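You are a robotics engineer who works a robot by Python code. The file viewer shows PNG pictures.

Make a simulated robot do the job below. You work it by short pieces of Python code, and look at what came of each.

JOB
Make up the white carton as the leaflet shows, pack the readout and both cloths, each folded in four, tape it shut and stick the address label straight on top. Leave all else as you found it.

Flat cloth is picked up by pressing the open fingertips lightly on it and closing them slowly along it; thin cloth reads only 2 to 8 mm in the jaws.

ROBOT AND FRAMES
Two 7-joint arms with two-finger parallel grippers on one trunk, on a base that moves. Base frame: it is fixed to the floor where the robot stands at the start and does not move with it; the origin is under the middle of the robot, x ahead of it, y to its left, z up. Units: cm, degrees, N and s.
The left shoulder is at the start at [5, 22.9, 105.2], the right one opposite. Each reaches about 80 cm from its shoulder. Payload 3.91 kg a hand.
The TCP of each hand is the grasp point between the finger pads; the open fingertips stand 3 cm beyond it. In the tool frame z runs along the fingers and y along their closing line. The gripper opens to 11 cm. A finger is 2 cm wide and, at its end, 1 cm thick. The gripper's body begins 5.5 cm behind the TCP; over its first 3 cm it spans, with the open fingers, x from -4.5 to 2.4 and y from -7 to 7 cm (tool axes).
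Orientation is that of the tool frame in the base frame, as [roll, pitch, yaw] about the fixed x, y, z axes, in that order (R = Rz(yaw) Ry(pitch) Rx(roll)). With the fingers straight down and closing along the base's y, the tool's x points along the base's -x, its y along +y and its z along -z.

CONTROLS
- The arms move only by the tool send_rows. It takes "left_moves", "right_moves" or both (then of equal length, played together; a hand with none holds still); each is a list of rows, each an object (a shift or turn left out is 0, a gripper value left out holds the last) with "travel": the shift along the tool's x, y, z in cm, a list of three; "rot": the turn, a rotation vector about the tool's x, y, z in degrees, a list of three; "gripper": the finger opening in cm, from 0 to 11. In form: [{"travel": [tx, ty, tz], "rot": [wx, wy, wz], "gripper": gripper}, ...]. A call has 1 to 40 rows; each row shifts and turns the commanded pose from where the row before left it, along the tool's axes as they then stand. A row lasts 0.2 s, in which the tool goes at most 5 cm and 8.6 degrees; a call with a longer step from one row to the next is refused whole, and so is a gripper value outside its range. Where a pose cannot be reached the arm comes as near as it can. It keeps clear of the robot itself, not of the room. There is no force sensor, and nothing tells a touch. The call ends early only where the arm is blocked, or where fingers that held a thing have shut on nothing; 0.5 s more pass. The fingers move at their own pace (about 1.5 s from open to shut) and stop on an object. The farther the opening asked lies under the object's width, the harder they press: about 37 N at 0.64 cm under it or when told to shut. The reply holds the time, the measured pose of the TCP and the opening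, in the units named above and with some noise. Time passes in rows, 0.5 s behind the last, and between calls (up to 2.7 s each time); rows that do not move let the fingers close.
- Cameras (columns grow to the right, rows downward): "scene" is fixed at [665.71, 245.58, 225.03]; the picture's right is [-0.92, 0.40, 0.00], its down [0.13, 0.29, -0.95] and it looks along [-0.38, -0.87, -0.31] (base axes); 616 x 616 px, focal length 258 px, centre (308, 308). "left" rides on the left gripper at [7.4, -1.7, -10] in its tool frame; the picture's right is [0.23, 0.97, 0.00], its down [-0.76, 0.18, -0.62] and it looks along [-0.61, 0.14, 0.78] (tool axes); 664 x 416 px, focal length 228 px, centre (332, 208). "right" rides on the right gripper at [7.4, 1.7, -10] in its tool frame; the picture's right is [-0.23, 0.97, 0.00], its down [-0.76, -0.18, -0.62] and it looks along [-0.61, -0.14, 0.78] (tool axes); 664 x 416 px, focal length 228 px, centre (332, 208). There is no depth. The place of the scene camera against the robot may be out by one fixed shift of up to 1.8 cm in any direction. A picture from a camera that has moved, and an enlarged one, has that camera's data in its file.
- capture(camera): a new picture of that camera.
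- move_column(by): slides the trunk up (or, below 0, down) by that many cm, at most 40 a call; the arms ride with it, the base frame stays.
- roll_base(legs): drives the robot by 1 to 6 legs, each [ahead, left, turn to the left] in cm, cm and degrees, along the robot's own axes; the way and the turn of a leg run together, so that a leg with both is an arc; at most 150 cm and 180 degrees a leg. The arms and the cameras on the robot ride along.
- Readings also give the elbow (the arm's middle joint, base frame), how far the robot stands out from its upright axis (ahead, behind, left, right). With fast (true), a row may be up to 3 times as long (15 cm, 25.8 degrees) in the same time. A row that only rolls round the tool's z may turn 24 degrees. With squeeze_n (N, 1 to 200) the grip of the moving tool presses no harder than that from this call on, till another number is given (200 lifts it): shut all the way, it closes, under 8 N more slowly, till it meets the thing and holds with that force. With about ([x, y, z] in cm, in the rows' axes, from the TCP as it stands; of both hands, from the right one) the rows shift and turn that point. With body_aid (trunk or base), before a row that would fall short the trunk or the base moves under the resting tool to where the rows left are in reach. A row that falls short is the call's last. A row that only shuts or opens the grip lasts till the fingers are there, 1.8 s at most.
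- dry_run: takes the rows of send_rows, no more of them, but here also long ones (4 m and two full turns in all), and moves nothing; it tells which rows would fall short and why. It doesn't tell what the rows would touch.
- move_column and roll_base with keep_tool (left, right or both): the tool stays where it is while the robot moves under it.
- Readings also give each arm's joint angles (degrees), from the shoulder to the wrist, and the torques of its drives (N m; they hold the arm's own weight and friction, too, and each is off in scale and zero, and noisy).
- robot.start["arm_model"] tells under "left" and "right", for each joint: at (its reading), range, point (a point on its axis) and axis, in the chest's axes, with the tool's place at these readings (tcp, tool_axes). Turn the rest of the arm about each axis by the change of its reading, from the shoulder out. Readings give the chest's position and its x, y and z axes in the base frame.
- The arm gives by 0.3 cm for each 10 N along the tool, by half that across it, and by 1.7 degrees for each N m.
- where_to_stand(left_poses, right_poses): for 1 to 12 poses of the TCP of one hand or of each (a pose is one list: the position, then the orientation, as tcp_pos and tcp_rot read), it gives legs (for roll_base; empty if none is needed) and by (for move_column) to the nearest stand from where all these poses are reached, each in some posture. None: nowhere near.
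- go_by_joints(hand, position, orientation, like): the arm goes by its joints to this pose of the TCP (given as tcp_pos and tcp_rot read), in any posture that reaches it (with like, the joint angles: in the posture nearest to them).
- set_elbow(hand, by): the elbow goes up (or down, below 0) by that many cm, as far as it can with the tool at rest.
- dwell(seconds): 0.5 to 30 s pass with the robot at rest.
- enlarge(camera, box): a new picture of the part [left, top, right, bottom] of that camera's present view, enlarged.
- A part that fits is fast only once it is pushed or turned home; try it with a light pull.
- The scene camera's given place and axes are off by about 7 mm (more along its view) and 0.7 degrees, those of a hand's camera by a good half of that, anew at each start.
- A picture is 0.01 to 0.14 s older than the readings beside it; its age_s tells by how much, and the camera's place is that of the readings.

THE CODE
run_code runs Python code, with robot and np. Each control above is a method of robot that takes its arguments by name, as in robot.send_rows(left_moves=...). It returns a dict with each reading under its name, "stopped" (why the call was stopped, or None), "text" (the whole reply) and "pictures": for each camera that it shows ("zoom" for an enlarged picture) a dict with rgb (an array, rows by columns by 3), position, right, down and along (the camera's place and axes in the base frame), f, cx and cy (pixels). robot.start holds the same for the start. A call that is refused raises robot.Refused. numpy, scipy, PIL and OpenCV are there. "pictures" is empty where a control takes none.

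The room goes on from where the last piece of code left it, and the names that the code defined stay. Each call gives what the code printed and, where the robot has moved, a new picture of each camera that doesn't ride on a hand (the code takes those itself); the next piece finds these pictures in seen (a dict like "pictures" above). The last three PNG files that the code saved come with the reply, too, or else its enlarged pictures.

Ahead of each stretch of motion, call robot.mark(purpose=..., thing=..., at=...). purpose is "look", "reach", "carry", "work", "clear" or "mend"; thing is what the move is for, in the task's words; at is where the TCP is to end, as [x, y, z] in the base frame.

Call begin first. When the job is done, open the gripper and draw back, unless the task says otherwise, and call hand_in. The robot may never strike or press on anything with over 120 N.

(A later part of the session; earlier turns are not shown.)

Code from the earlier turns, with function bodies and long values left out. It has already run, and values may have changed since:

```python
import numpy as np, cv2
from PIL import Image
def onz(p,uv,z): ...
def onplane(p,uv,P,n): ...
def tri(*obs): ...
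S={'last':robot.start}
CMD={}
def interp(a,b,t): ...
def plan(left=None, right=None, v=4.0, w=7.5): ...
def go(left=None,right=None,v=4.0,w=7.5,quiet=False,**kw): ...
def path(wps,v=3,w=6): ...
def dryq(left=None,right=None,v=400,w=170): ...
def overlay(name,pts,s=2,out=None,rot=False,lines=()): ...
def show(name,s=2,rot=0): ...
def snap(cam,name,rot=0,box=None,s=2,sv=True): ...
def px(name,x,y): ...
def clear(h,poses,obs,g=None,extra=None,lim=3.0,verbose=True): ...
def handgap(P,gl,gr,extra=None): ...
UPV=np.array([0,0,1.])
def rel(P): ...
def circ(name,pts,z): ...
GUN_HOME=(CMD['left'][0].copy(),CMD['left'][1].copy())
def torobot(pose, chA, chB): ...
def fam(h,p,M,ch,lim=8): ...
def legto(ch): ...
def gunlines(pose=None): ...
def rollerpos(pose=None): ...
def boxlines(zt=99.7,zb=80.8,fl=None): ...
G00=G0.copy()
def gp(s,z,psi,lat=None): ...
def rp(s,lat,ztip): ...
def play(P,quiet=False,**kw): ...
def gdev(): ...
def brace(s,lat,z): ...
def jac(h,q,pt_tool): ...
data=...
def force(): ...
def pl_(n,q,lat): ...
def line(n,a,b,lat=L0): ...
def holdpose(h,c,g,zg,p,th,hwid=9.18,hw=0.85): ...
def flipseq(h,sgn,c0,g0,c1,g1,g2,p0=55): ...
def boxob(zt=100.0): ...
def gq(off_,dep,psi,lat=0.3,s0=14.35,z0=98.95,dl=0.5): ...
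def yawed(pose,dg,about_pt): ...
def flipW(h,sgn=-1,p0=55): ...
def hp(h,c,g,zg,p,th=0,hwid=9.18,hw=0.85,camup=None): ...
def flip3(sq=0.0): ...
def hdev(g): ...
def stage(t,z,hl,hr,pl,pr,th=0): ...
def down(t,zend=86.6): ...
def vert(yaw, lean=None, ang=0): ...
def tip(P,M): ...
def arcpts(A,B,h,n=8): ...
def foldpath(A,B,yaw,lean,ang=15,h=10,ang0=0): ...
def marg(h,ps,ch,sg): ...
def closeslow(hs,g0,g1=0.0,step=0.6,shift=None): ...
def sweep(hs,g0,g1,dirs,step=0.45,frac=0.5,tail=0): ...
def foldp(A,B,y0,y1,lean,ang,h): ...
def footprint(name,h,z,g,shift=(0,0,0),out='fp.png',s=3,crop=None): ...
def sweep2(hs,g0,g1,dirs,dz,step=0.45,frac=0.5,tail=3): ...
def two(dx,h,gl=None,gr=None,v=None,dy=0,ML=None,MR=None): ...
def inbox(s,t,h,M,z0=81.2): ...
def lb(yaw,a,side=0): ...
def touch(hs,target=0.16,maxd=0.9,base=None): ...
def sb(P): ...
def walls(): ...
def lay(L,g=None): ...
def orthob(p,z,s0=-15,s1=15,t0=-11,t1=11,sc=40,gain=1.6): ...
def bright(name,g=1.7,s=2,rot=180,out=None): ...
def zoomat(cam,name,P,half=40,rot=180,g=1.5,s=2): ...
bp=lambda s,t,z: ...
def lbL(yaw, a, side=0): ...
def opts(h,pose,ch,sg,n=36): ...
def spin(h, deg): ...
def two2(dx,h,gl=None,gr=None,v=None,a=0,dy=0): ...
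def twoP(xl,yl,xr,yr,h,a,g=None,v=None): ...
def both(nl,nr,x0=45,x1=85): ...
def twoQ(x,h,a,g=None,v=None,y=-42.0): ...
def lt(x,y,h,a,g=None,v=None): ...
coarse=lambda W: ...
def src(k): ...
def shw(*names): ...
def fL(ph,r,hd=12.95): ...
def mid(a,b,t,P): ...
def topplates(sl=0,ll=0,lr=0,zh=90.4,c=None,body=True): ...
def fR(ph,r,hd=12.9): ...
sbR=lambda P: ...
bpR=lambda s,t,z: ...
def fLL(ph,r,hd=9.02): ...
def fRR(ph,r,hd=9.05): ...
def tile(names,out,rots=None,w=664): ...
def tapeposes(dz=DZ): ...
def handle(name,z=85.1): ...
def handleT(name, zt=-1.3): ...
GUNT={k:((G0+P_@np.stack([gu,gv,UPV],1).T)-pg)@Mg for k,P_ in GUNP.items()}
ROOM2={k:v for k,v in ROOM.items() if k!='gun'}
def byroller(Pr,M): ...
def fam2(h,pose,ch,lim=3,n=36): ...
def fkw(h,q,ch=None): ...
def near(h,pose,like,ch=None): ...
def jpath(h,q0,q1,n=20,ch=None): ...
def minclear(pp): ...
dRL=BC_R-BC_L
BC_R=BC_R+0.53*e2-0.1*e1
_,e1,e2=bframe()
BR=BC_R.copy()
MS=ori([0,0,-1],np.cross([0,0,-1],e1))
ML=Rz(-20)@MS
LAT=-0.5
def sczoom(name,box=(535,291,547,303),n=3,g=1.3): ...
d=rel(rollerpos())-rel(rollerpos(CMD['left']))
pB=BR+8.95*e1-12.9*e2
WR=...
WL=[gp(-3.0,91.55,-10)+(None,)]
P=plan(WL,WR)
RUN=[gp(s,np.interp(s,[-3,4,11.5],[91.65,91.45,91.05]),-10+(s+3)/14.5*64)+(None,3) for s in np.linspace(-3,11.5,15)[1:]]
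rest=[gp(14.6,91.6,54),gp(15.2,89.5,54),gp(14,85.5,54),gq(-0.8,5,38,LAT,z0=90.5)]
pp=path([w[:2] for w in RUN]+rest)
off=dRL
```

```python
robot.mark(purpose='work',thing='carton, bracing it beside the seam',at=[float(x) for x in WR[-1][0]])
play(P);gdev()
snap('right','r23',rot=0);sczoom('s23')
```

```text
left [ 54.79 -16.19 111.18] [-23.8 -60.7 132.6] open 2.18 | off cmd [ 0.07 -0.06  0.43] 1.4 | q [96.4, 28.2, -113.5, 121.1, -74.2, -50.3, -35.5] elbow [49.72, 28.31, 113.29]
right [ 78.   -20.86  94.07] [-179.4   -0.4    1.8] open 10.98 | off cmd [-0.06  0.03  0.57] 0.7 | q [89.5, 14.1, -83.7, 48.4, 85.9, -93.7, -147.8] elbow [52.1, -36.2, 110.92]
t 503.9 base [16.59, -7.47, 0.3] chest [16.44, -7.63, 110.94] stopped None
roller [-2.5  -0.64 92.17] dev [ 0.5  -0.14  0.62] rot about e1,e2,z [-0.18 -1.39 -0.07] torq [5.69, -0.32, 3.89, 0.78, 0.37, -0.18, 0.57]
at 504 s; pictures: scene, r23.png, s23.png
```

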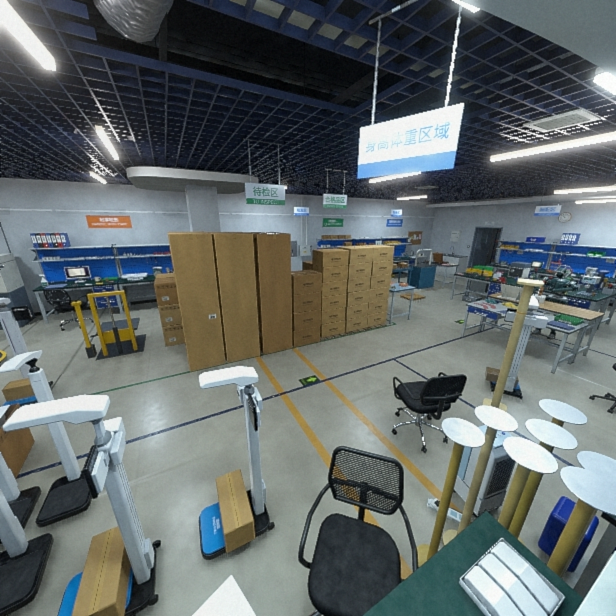

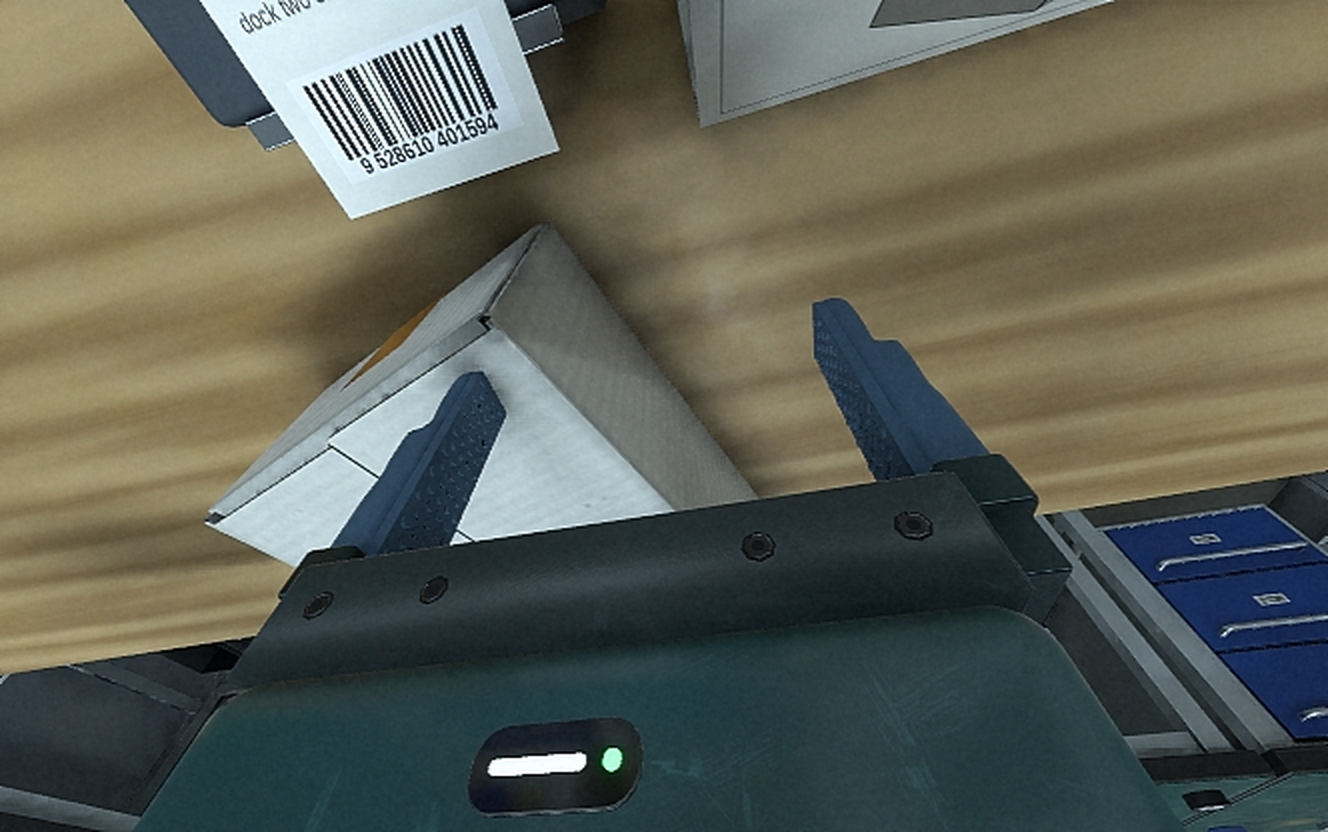

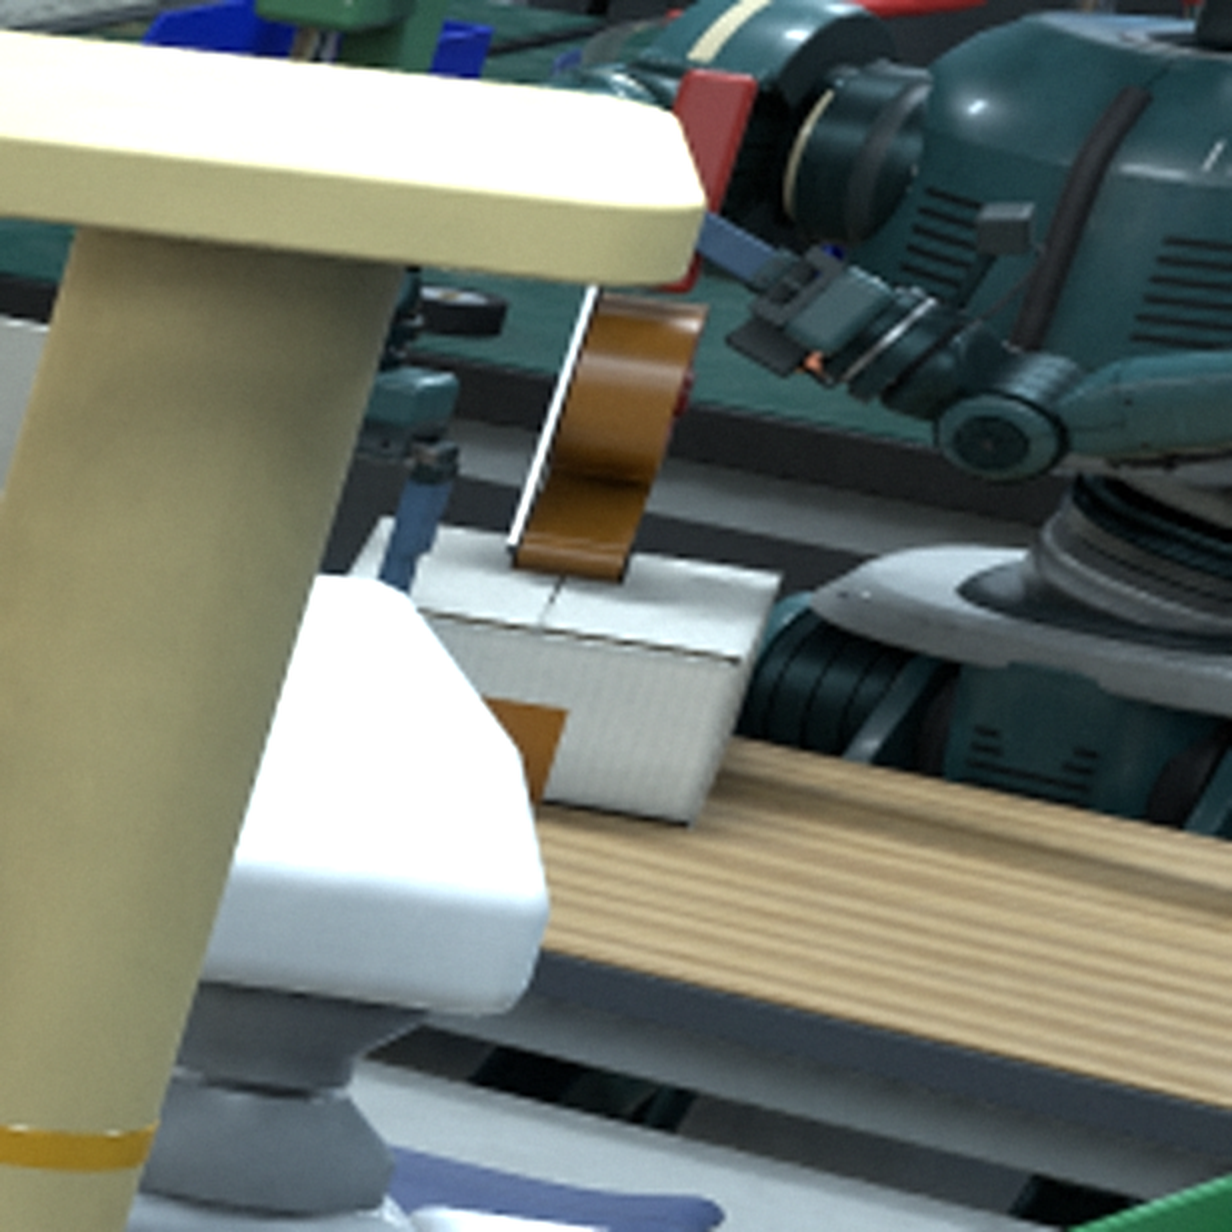

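```python
robot.mark(purpose='work',thing='tape, along the top seam',at=[float(x) for x in RUN[-1][0]])
go(RUN[:7],quiet=True);gdev()
d=rel(rollerpos())-rel(rollerpos(CMD['left']))
if 0.15<d[2]<1.0:
    go(RUN[7:]);gdev()
snap('right','r24',rot=0);snap('right','r24z',0,box=[60,130,280,290]);overlay('r24z',[],lines=[l+dRL for l in gunlines()],out='o1')
```

```text
roller [ 4.15 -0.61 91.82] dev [-0.1  -0.11  0.38] rot about e1,e2,z [-0.29  0.45 -0.  ] torq [8.26, 0.19, 5.53, -0.01, -0.49, -0.14, -0.06]
left [ 88.2   -2.89 106.28] [ 72.4 -30.8  53.5] open 2.18 | off cmd [0.06 0.02 0.12] 1.0 | q [91.6, 21.4, -115.0, 59.1, -93.5, -36.6, 75.5] elbow [51.09, 24.9, 111.01]
right [ 78.02 -20.88  94.03] [-179.1   -0.3    1.9] open 10.98 | off cmd [-0.04  0.01  0.53] 1.0 | q [89.3, 14.3, -83.6, 48.5, 86.0, -93.5, -147.9] elbow [52.11, -36.32, 110.9]
t 507.5 base [16.59, -7.47, 0.3] chest [16.45, -7.62, 111.06] stopped None
roller [11.31 -0.5  91.41] dev [-0.19 -0.    0.36] rot about e1,e2,z [0.06 0.96 0.04] torq [11.08, 0.8, 5.42, -0.48, -0.6, -0.83, -0.33]
at 508 s; pictures: scene, r24.png, r24z.png, o1.png
```

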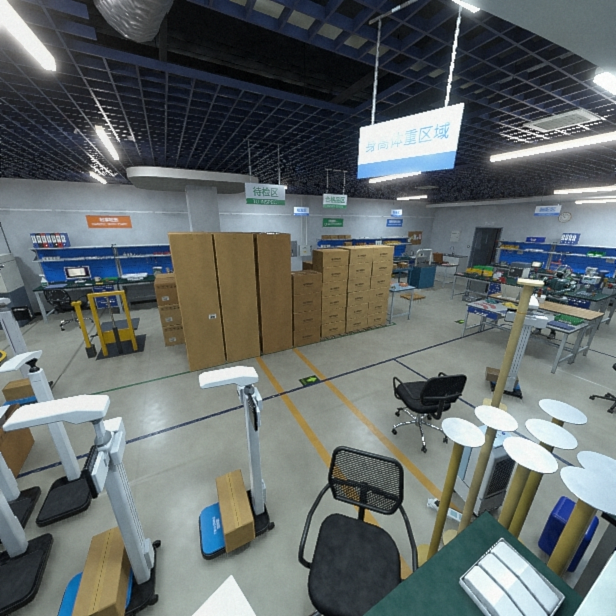

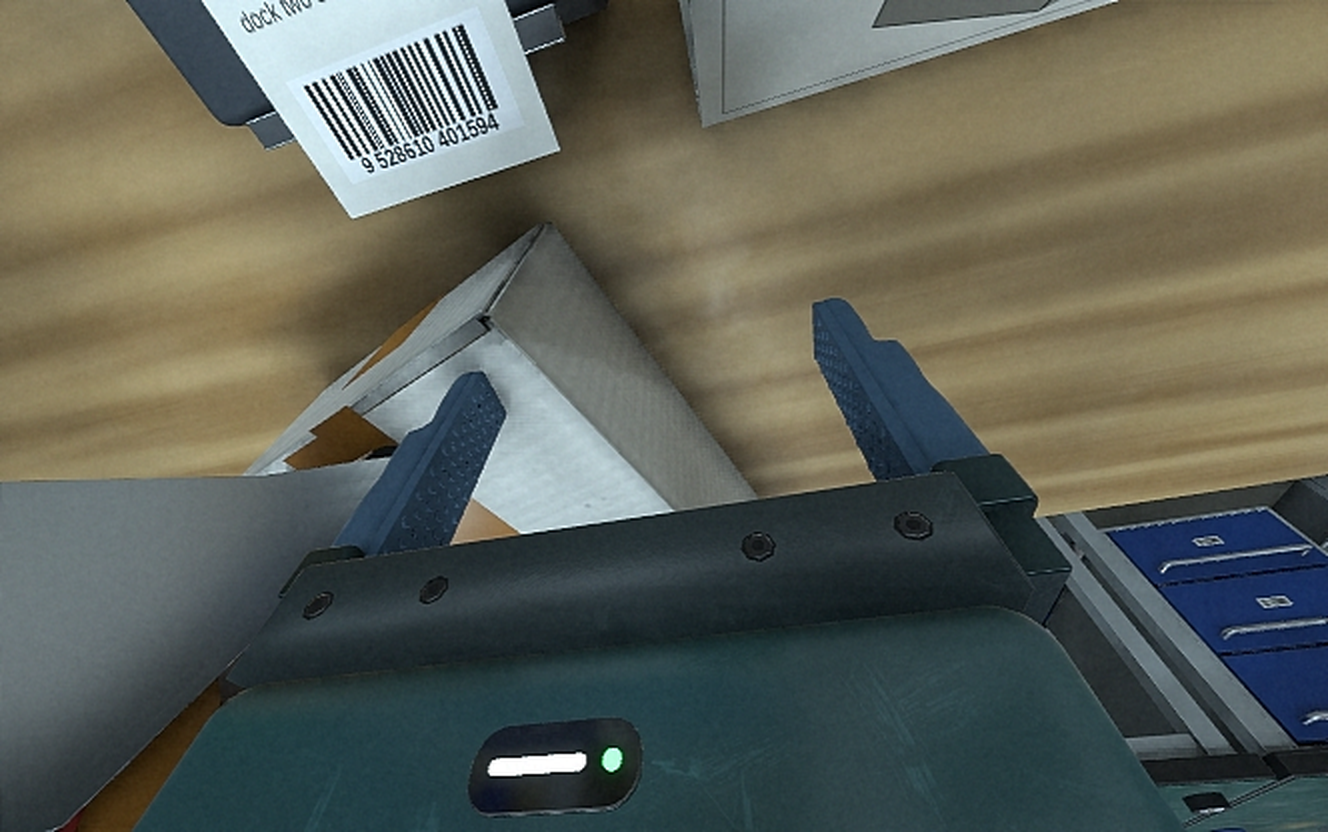

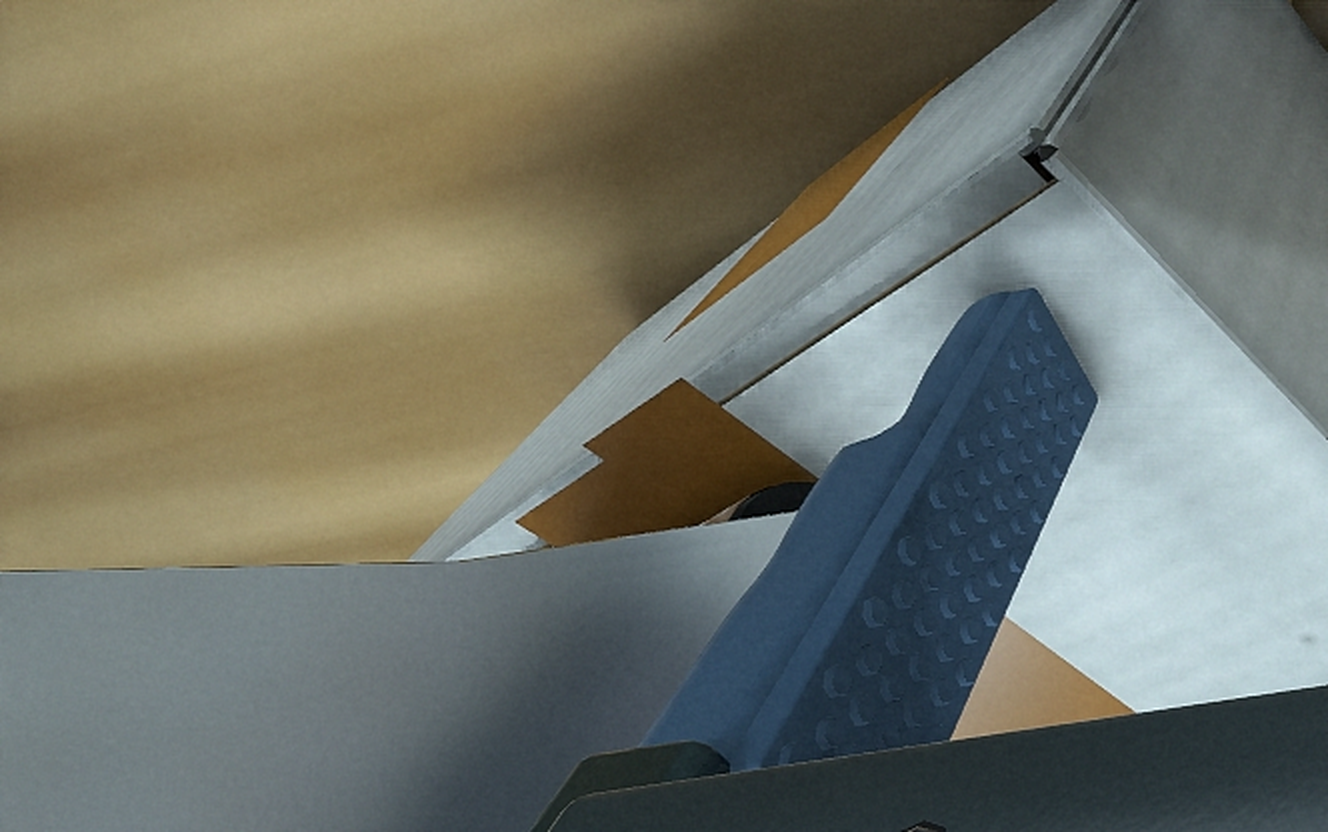

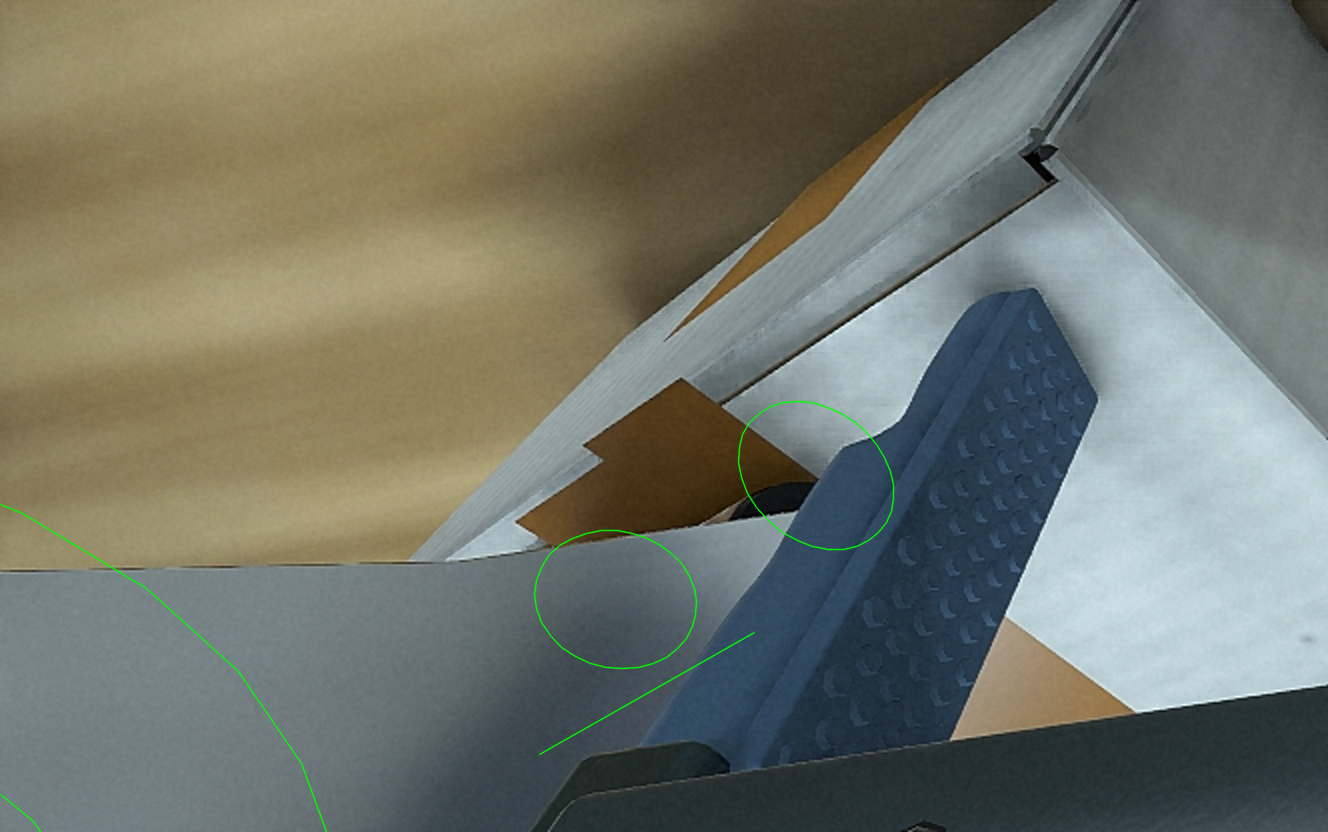

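```python
n='r24z'
print('tape edge',[sbR(onz(*px(n,*q),91.05)) for q in((682,378),(815,478),(1007,618),(1135,712),(583,447),(516,522))])
print('flap end',[sbR(onz(*px(n,*q),91.05)) for q in((722,404),(1055,182))],'wall top',[sbR(onz(*px(n,*q),90.55)) for q in((1025,140),(700,368),(490,512))])
from scipy.optimize import least_squares
def circfit(n,pts,t,r=1.19):
    Pp=np.array([sbR(onplane(*px(n,*q),BC_R+t*e2,e2))[[0,2]] for q in pts])
    return Pp
for t in(-2.0,-2.3): print(t,circfit(n,[(730,520),(750,497),(775,486),(810,482)],t))
print('model',sbR(rollerpos()),'L frame',rel(rollerpos()))
# the same reading from the stored picture of the bottom, where the roller touched the wall
snap('right','r24y',0,box=[165,205,225,245])
```

```text
tape edge [array([13.44, -2.45, 91.05]), array([11.18, -2.46, 91.05]), array([ 7.41, -2.55, 91.05]), array([ 4.4 , -2.61, 91.05]), array([13.45,  0.01, 91.05]), array([13.11,  2.42, 91.05])]
flap end [array([12.84, -2.52, 91.05]), array([12.8 , -9.29, 91.05])] wall top [array([13.32, -9.08, 90.55]), array([13.33, -2.26, 90.55]), array([13.37,  3.33, 90.55])]
-2.0 [[11.67 92.15]
 [11.65 91.64]
 [11.46 91.22]
 [11.08 90.78]]
-2.3 [[11.75 92.38]
 [11.72 91.88]
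 [11.54 91.47]
 [11.17 91.03]]
model [10.77 -0.61 91.41] L frame [11.31 -0.5  91.41]
at 508 s; pictures: r24y.png
```

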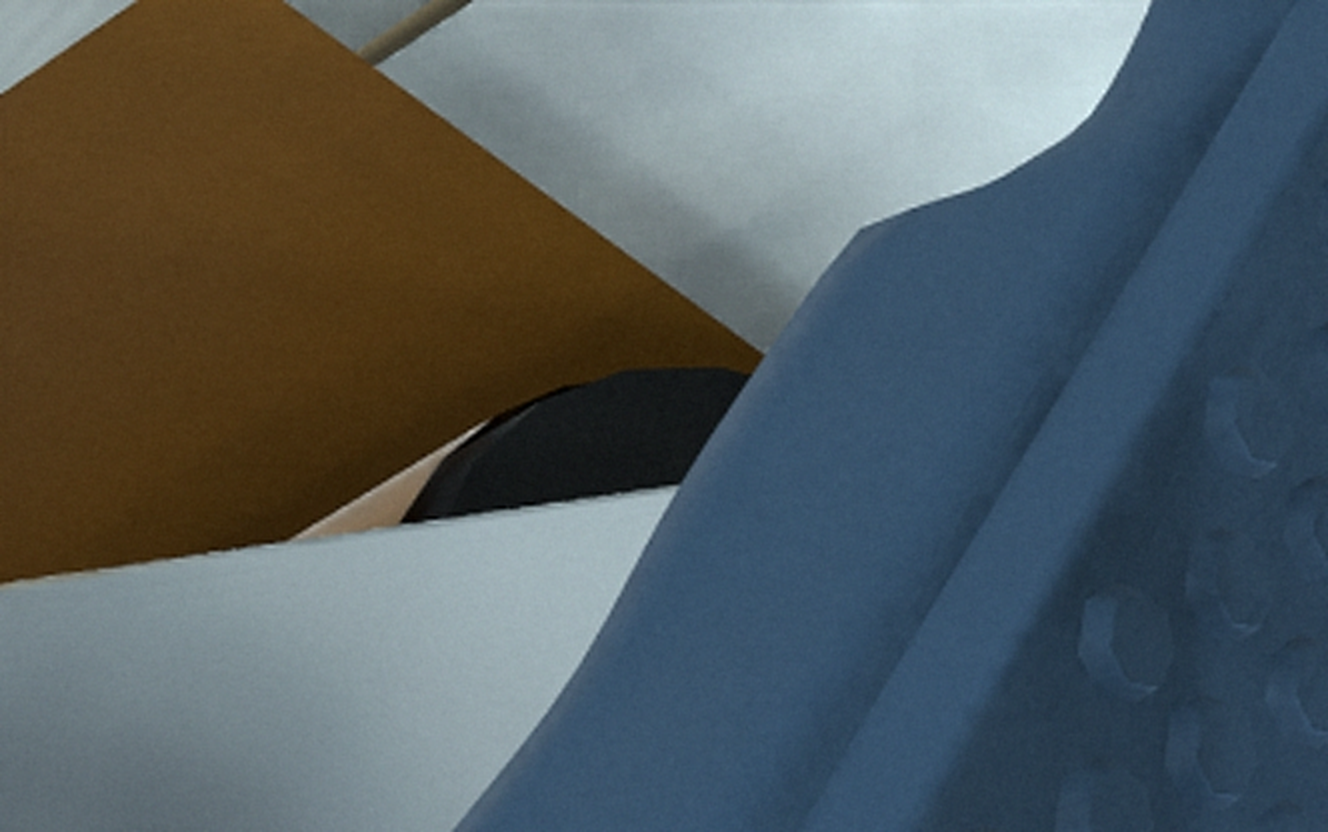

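```python
W=[gp(13.3,91.1,54)+(None,1.0),gp(14.6,91.25,54)+(None,1.0),gp(15.6,90.4,54)+(None,1.0),gp(15.8,88.9,54)+(None,1.0)]
clear('left',[w[:2] for w in W]+[gp(14.8,85,54)],ROOM2,extra=GUNT,lim=3)
robot.mark(purpose='work',thing='tape, down the far end wall',at=[float(x) for x in gp(14.8,85.0,54)[0]])
go(W,quiet=True);gdev()
data['R44']=(S['last']['left_joint angles'],S['last']['left_joint torques'])
snap('right','r25',0,box=[60,100,280,260])
go([gp(14.8,88.7,54)+(None,0.6)]);gdev();force()
snap('right','r26',0,box=[60,100,280,260])
```

```text
left clearance {('roller', 'labelblock'): (2.1, 3), ('plate', 'labelblock'): (1.4, 4)} of 5
roller [15.83 -0.31 88.9 ] dev [0.03 0.19 0.  ] rot about e1,e2,z [ 0.37 -0.02 -0.02] torq [15.29, 0.43, 5.77, -1.89, 0.84, -1.31, 0.38]
left [ 91.41  -1.46 103.96] [ 71.5 -32.5  54.4] open 2.18 | off cmd [0.2  0.23 0.15] 1.1 | q [87.6, 14.1, -119.4, 41.0, -101.0, -42.6, 88.0] elbow [51.99, 21.21, 108.81]
right [ 78.03 -20.88  94.03] [-179.1   -0.2    2. ] open 10.98 | off cmd [-0.03  0.01  0.53] 1.0 | q [89.3, 14.3, -83.5, 48.5, 86.0, -93.6, -148.0] elbow [52.11, -36.32, 110.9]
t 510.6 base [16.59, -7.47, 0.3] chest [16.5, -7.61, 111.06] stopped None
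roller [15.32 -0.39 88.63] dev [ 0.52  0.11 -0.07] rot about e1,e2,z [ 0.32 -0.89  0.47] torq [13.85, -1.35, 5.55, -0.16, 0.36, -1.41, 0.61]
force [3.7 0.4 2. ]
at 511 s; pictures: scene, r25.png, r26.png
```

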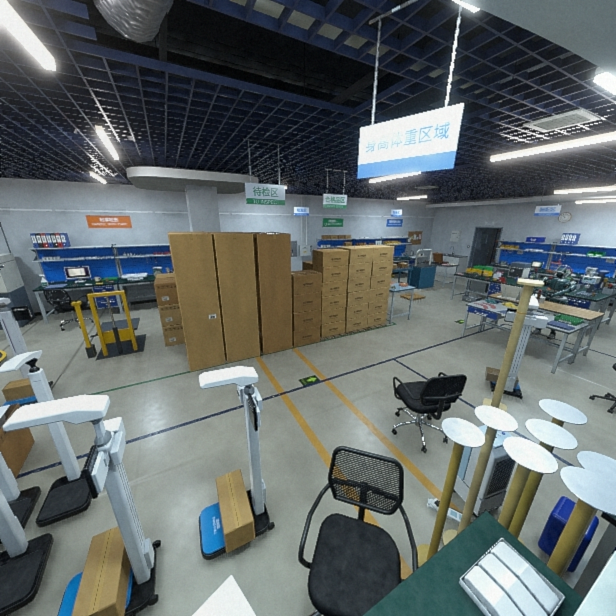

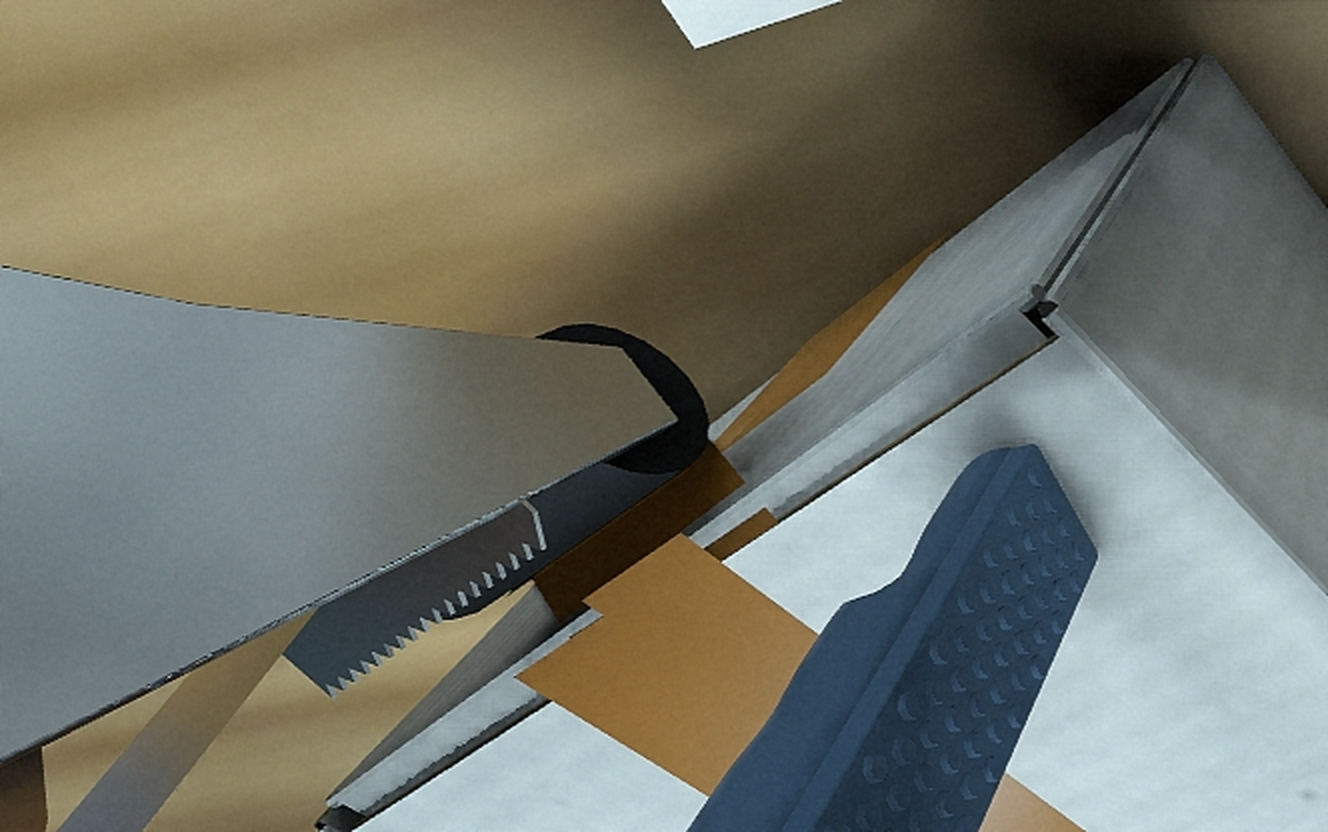

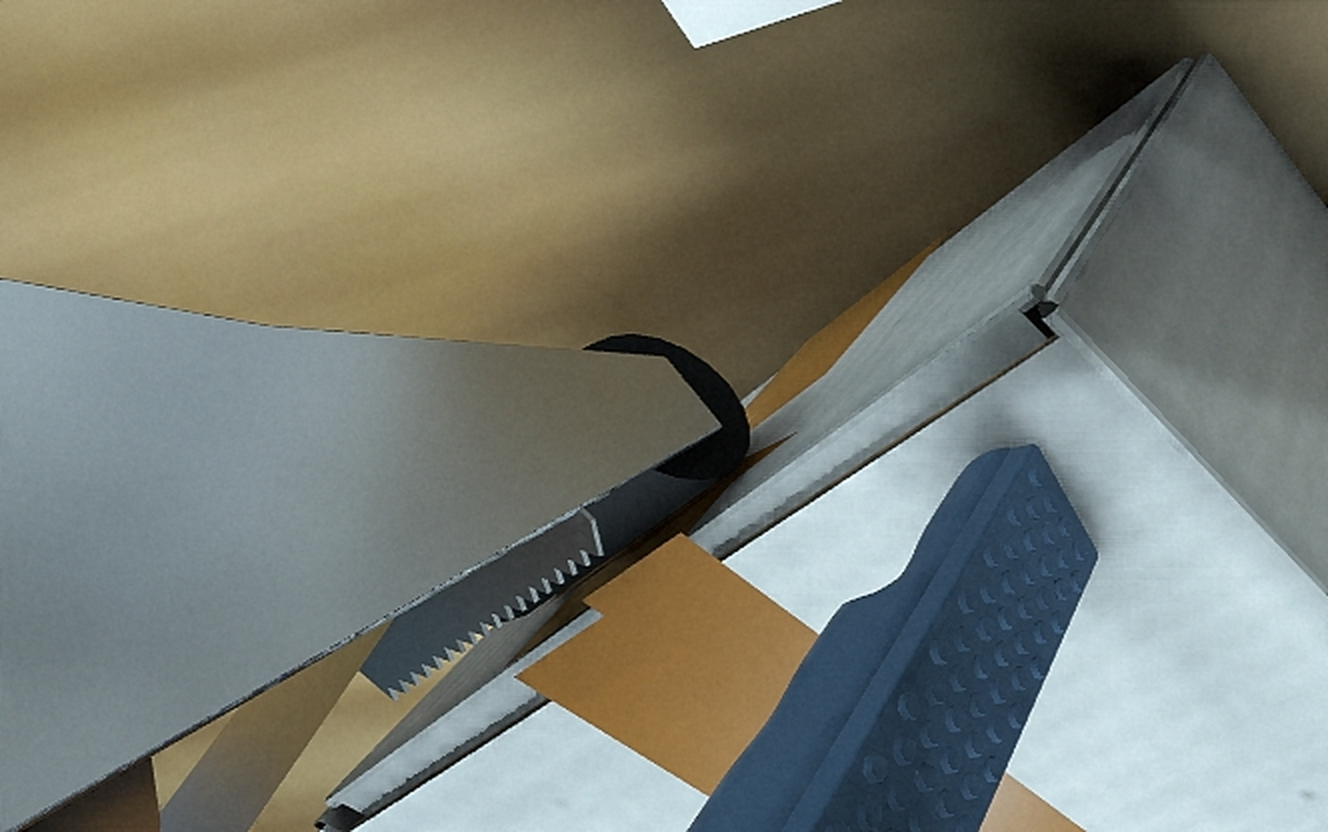

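```python
go([gp(14.85,85.2,54)+(None,0.9)]);gdev();force()
snap('right','r27',0,box=[60,100,280,260])
CUT=[gq(-0.45,5.0,45,LAT,s0=15.35,z0=90.2)+(None,1),gq(-0.45,5.0,38,LAT,s0=15.35,z0=90.2)+(None,1),gq(-0.9,5.0,37.5,LAT,s0=15.35,z0=90.2)+(None,0.5)]
pp=[w[:2] for w in CUT];handgap({'left':[(p+dRL,M) for p,M in pp],'right':[CMD['right']]*3},2.18,11,GUNT)
clear('left',pp,ROOM2,extra=GUNT,lim=3);dryq(coarse(CUT))
```

```text
left [ 91.37  -1.46 100.47] [ 71.5 -32.6  54.4] open 2.18 | off cmd [0.12 0.21 0.16] 1.1 | q [83.2, 11.7, -119.9, 35.3, -102.1, -45.8, 89.0] elbow [51.9, 19.81, 106.49]
right [ 78.03 -20.88  94.03] [-179.    -0.2    2. ] open 10.98 | off cmd [-0.03  0.01  0.53] 1.1 | q [89.3, 14.3, -83.5, 48.5, 86.0, -93.6, -148.0] elbow [52.11, -36.32, 110.9]
t 511.7 base [16.59, -7.47, 0.3] chest [16.5, -7.62, 111.06] stopped None
roller [15.3  -0.36 85.12] dev [ 0.45  0.14 -0.08] rot about e1,e2,z [ 0.37 -0.97  0.47] torq [14.01, -1.89, 5.19, -0.18, 0.49, -1.52, 0.71]
force [3.9 0.8 1.8]
hand to hand (2.8, 2)
left clearance {('roller', 'labelblock'): (2.5, 1), ('plate', 'labelblock'): (1.5, 0)} of 3
DRY: every row is in reach
at 512 s; pictures: scene, r27.png
```

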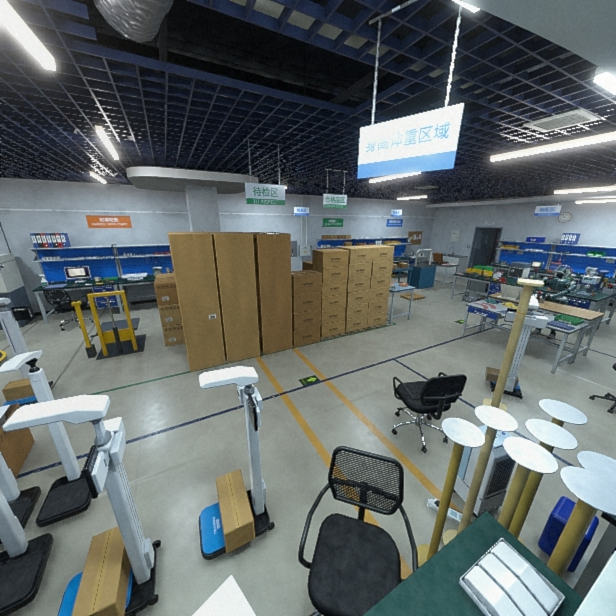

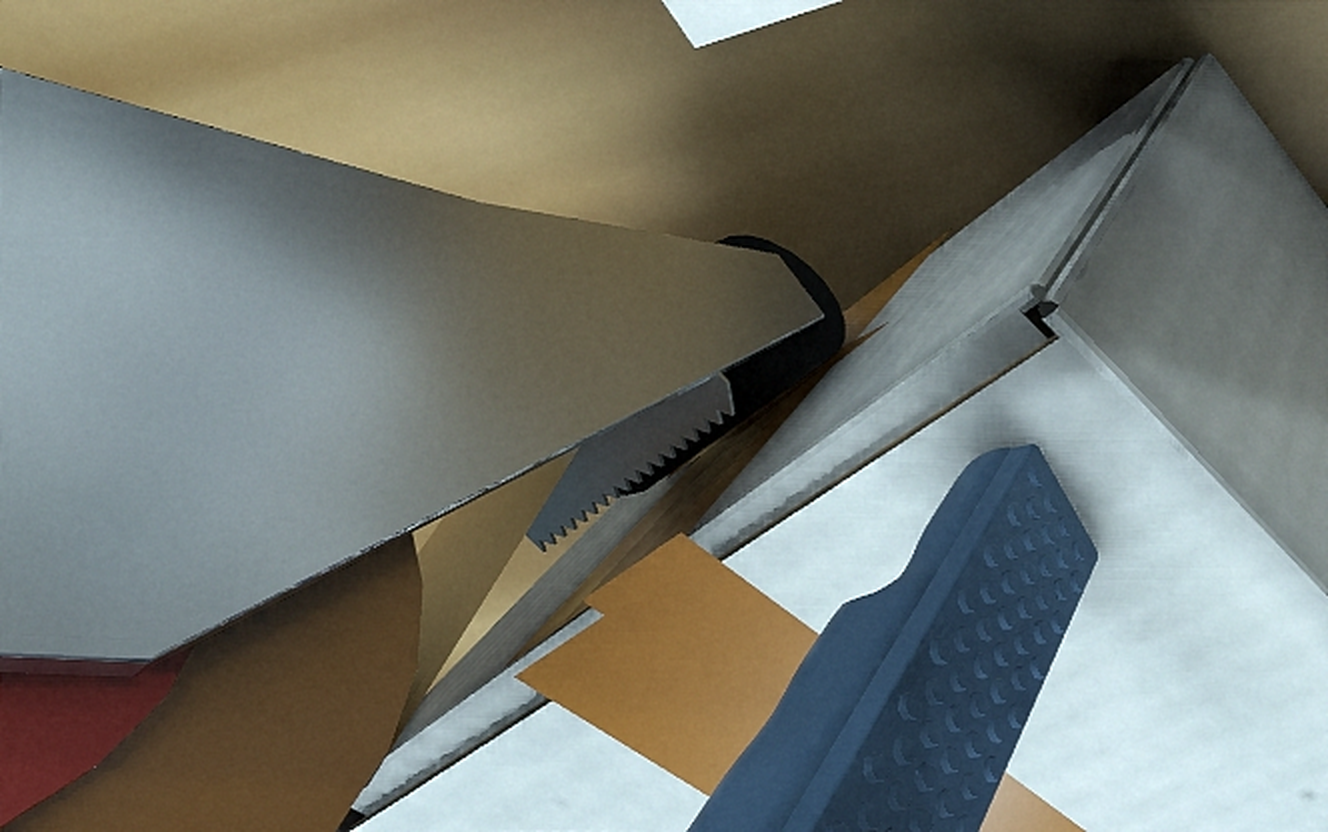

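```python
robot.mark(purpose='work',thing='tape, cutting it with the blade',at=[float(x) for x in CUT[-1][0]])
go(CUT,w=5);gdev();force()
snap('right','r28',0,box=[60,100,280,260])
robot.mark(purpose='clear',thing='tape gun, off the carton',at=[float(x) for x in gq(2.6,3.0,44,LAT+0.5,s0=15.35,z0=90.2)[0]])
go([gq(0.6,4.9,39,LAT,s0=15.35,z0=90.2)+(None,1.5),gq(2.6,3.0,44,LAT+0.5,s0=15.35,z0=90.2)+(None,2)],w=6);gdev()
snap('right','r29',0,box=[60,100,280,260])
```

```text
left [ 86.74  -3.25 104.01] [ 57.7 -46.1  63.2] open 2.2 | off cmd [0.3  0.33 0.25] 1.7 | q [87.3, 19.0, -117.1, 54.0, -98.1, -49.2, 62.1] elbow [51.4, 23.7, 108.6]
right [ 78.04 -20.88  94.03] [-179.1   -0.2    2. ] open 10.98 | off cmd [-0.02  0.01  0.53] 1.0 | q [89.4, 14.3, -83.5, 48.5, 86.1, -93.7, -148.0] elbow [52.11, -36.32, 110.9]
t 513.9 base [16.59, -7.47, 0.3] chest [16.51, -7.62, 110.97] stopped None
roller [15.47 -0.43 85.3 ] dev [0.93 0.07 0.  ] rot about e1,e2,z [-0.17 -1.62  0.47] torq [11.56, -3.22, 6.4, 1.65, 0.08, -1.4, 0.95]
force [5.3 4.1 3.9]
left [ 91.4   -1.05 104.5 ] [ 64.9 -39.7  57.6] open 2.18 | off cmd [ 0.04  0.04 -0.07] 0.3 | q [86.3, 11.5, -121.9, 33.6, -103.1, -49.6, 86.3] elbow [52.1, 19.79, 107.91]
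right [ 78.03 -20.88  94.03] [-179.    -0.3    2. ] open 10.98 | off cmd [-0.03  0.01  0.53] 1.1 | q [89.4, 14.3, -83.5, 48.5, 86.0, -93.7, -148.0] elbow [52.11, -36.32, 110.9]
t 515.1 base [16.59, -7.47, 0.3] chest [16.5, -7.64, 110.96] stopped None
roller [18.    0.05 87.22] dev [-0.    0.05 -0.03] rot about e1,e2,z [-0.05  0.17 -0.21] torq [14.76, 0.29, 5.67, -1.68, 1.08, -1.15, 0.34]
at 515 s; pictures: scene, r28.png, r29.png
```

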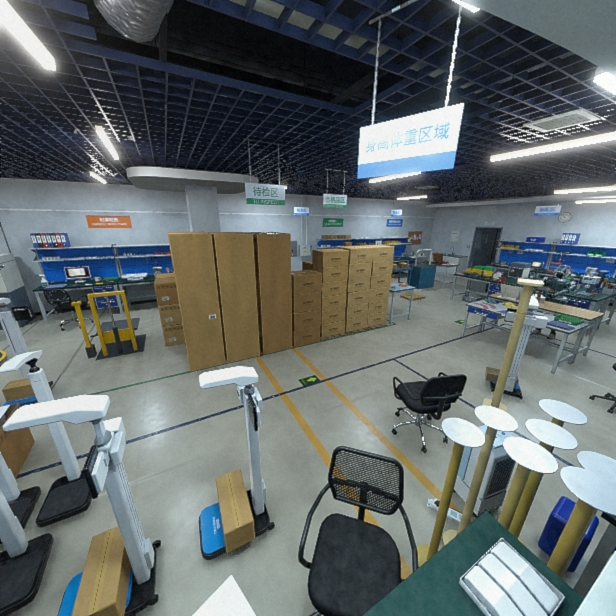

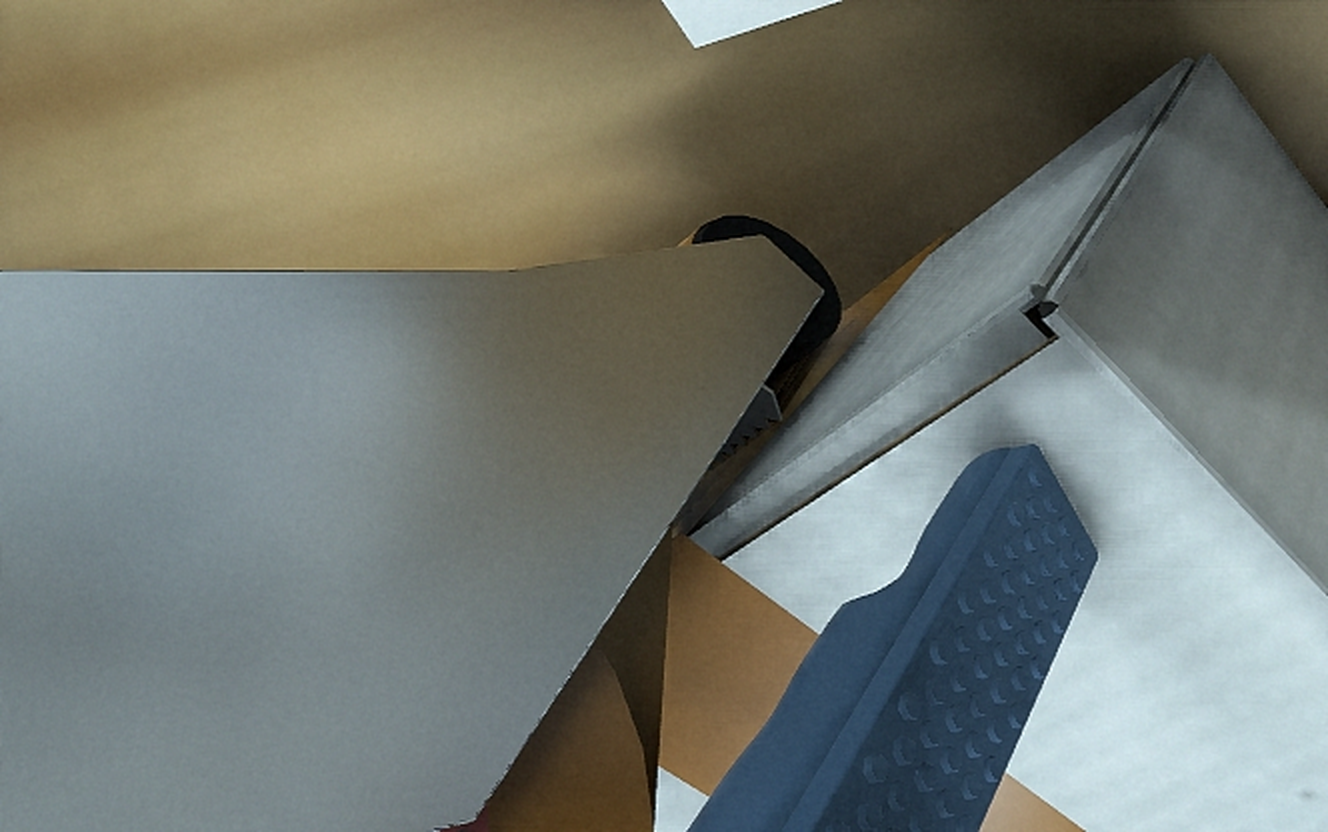

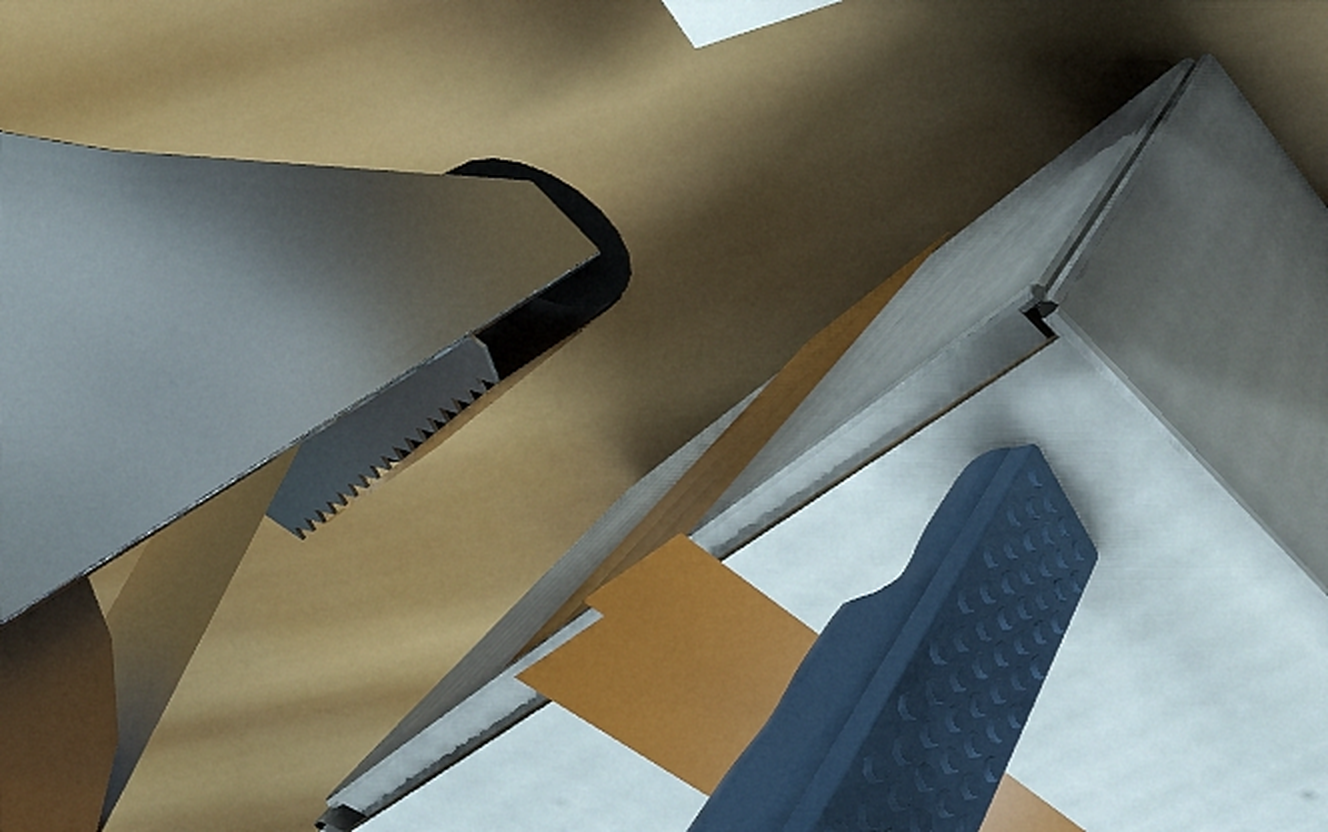

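```python
for nm,obs in(('near-right',[px('r24',559,151),px('r10',1105,618),px('r12',706,104)]),('near-left',[px('r24',353,218),px('r10',994,527),px('r12',537,93)])):
    print(nm,tri(*obs),tri(*obs[1:]))
zl=88.1
print('label',[onz(*px('r24',*q),zl).round(2) for q in((559,151),(353,218),(201,0),(506,0))])
print('bar',[onz(*px('r24',*q),87.9).round(2) for q in((266,150),(248,123),(565,39),(556,4))])
print('leaflet foot',[onz(*px('r24',*q),80.7).round(2) for q in((704,126),(1115,2))], 'side',tri(px('r24',704,126),px('r12',771,129)))
print('box',[onz(*px('r24',*q),z).round(2) for q,z in(((547,222),80.7),((757,497),80.7),((490,316),90.7))])
# the gripper's own body from the camera, with the jaws shut
Mt=np.array([[-0.23,0.97,0.0],[-0.76,-0.18,-0.62],[-0.61,-0.14,0.78]]).T
def toolray(x,y): 
    u=(1328-x)/2;v=(832-y)/2;return np.array([7.4,1.7,-10]),Mt@[(u-332)/228,(v-208)/228,1]
for q in((376,360),(1022,265),(294,242),(1101,152)):
    o,d=toolray(*q);print(q,'at z=-5.5',(o+d*(-5.5-o[2])/d[2]).round(1),'at x=2.4',(o+d*(2.4-o[0])/d[0]).round(1))
print(GUN_HOME,G00)
show('r10',2,180)
```

```text
near-right (array([ 84.48, -19.26,  88.23]), [0.07, 0.15, 0.18]) (array([ 84.5 , -19.21,  88.22]), [0.16, 0.16])
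near-left (array([ 83.91, -11.75,  88.43]), [0.15, 0.16, 0.23]) (array([ 83.91, -11.68,  88.49]), [0.18, 0.18])
label [array([ 84.45, -19.3 ,  88.1 ]), array([ 83.89, -11.69,  88.1 ]), array([ 89.65, -11.04,  88.1 ]), array([ 88.05, -19.08,  88.1 ])]
bar [array([ 86.24, -10.05,  87.9 ]), array([ 86.99, -10.03,  87.9 ]), array([ 87.  , -20.33,  87.9 ]), array([ 87.74, -20.33,  87.9 ])]
leaflet foot [array([ 83.41, -24.1 ,  80.7 ]), array([ 84.4 , -39.97,  80.7 ])] side (array([ 83.24, -24.14,  79.85]), [0.08, 0.08])
box [array([ 80.89, -15.88,  80.7 ]), array([ 58.75, -24.72,  80.7 ]), array([ 80.63, -16.13,  90.7 ])]
(376, 360) at z=-5.5 [ 2.   4.6 -5.5] at x=2.4 [ 2.4  4.4 -5.9]
(1022, 265) at z=-5.5 [ 2.1 -5.8 -5.5] at x=2.4 [ 2.4 -5.4 -5.8]
(294, 242) at z=-5.5 [-1.6  6.5 -5.5] at x=2.4 [ 2.4  4.4 -7.5]
(1101, 152) at z=-5.5 [ -1.5 -10.8  -5.5] at x=2.4 [ 2.4 -5.4 -7.5]
(array([94.87,  5.03, 83.9 ]), array([[ 0.87,  0.24,  0.44],
       [ 0.21, -0.97,  0.11],
       [ 0.45, -0.  , -0.89]])) [74.37  3.31 83.05]
at 515 s; pictures: r10.png
```

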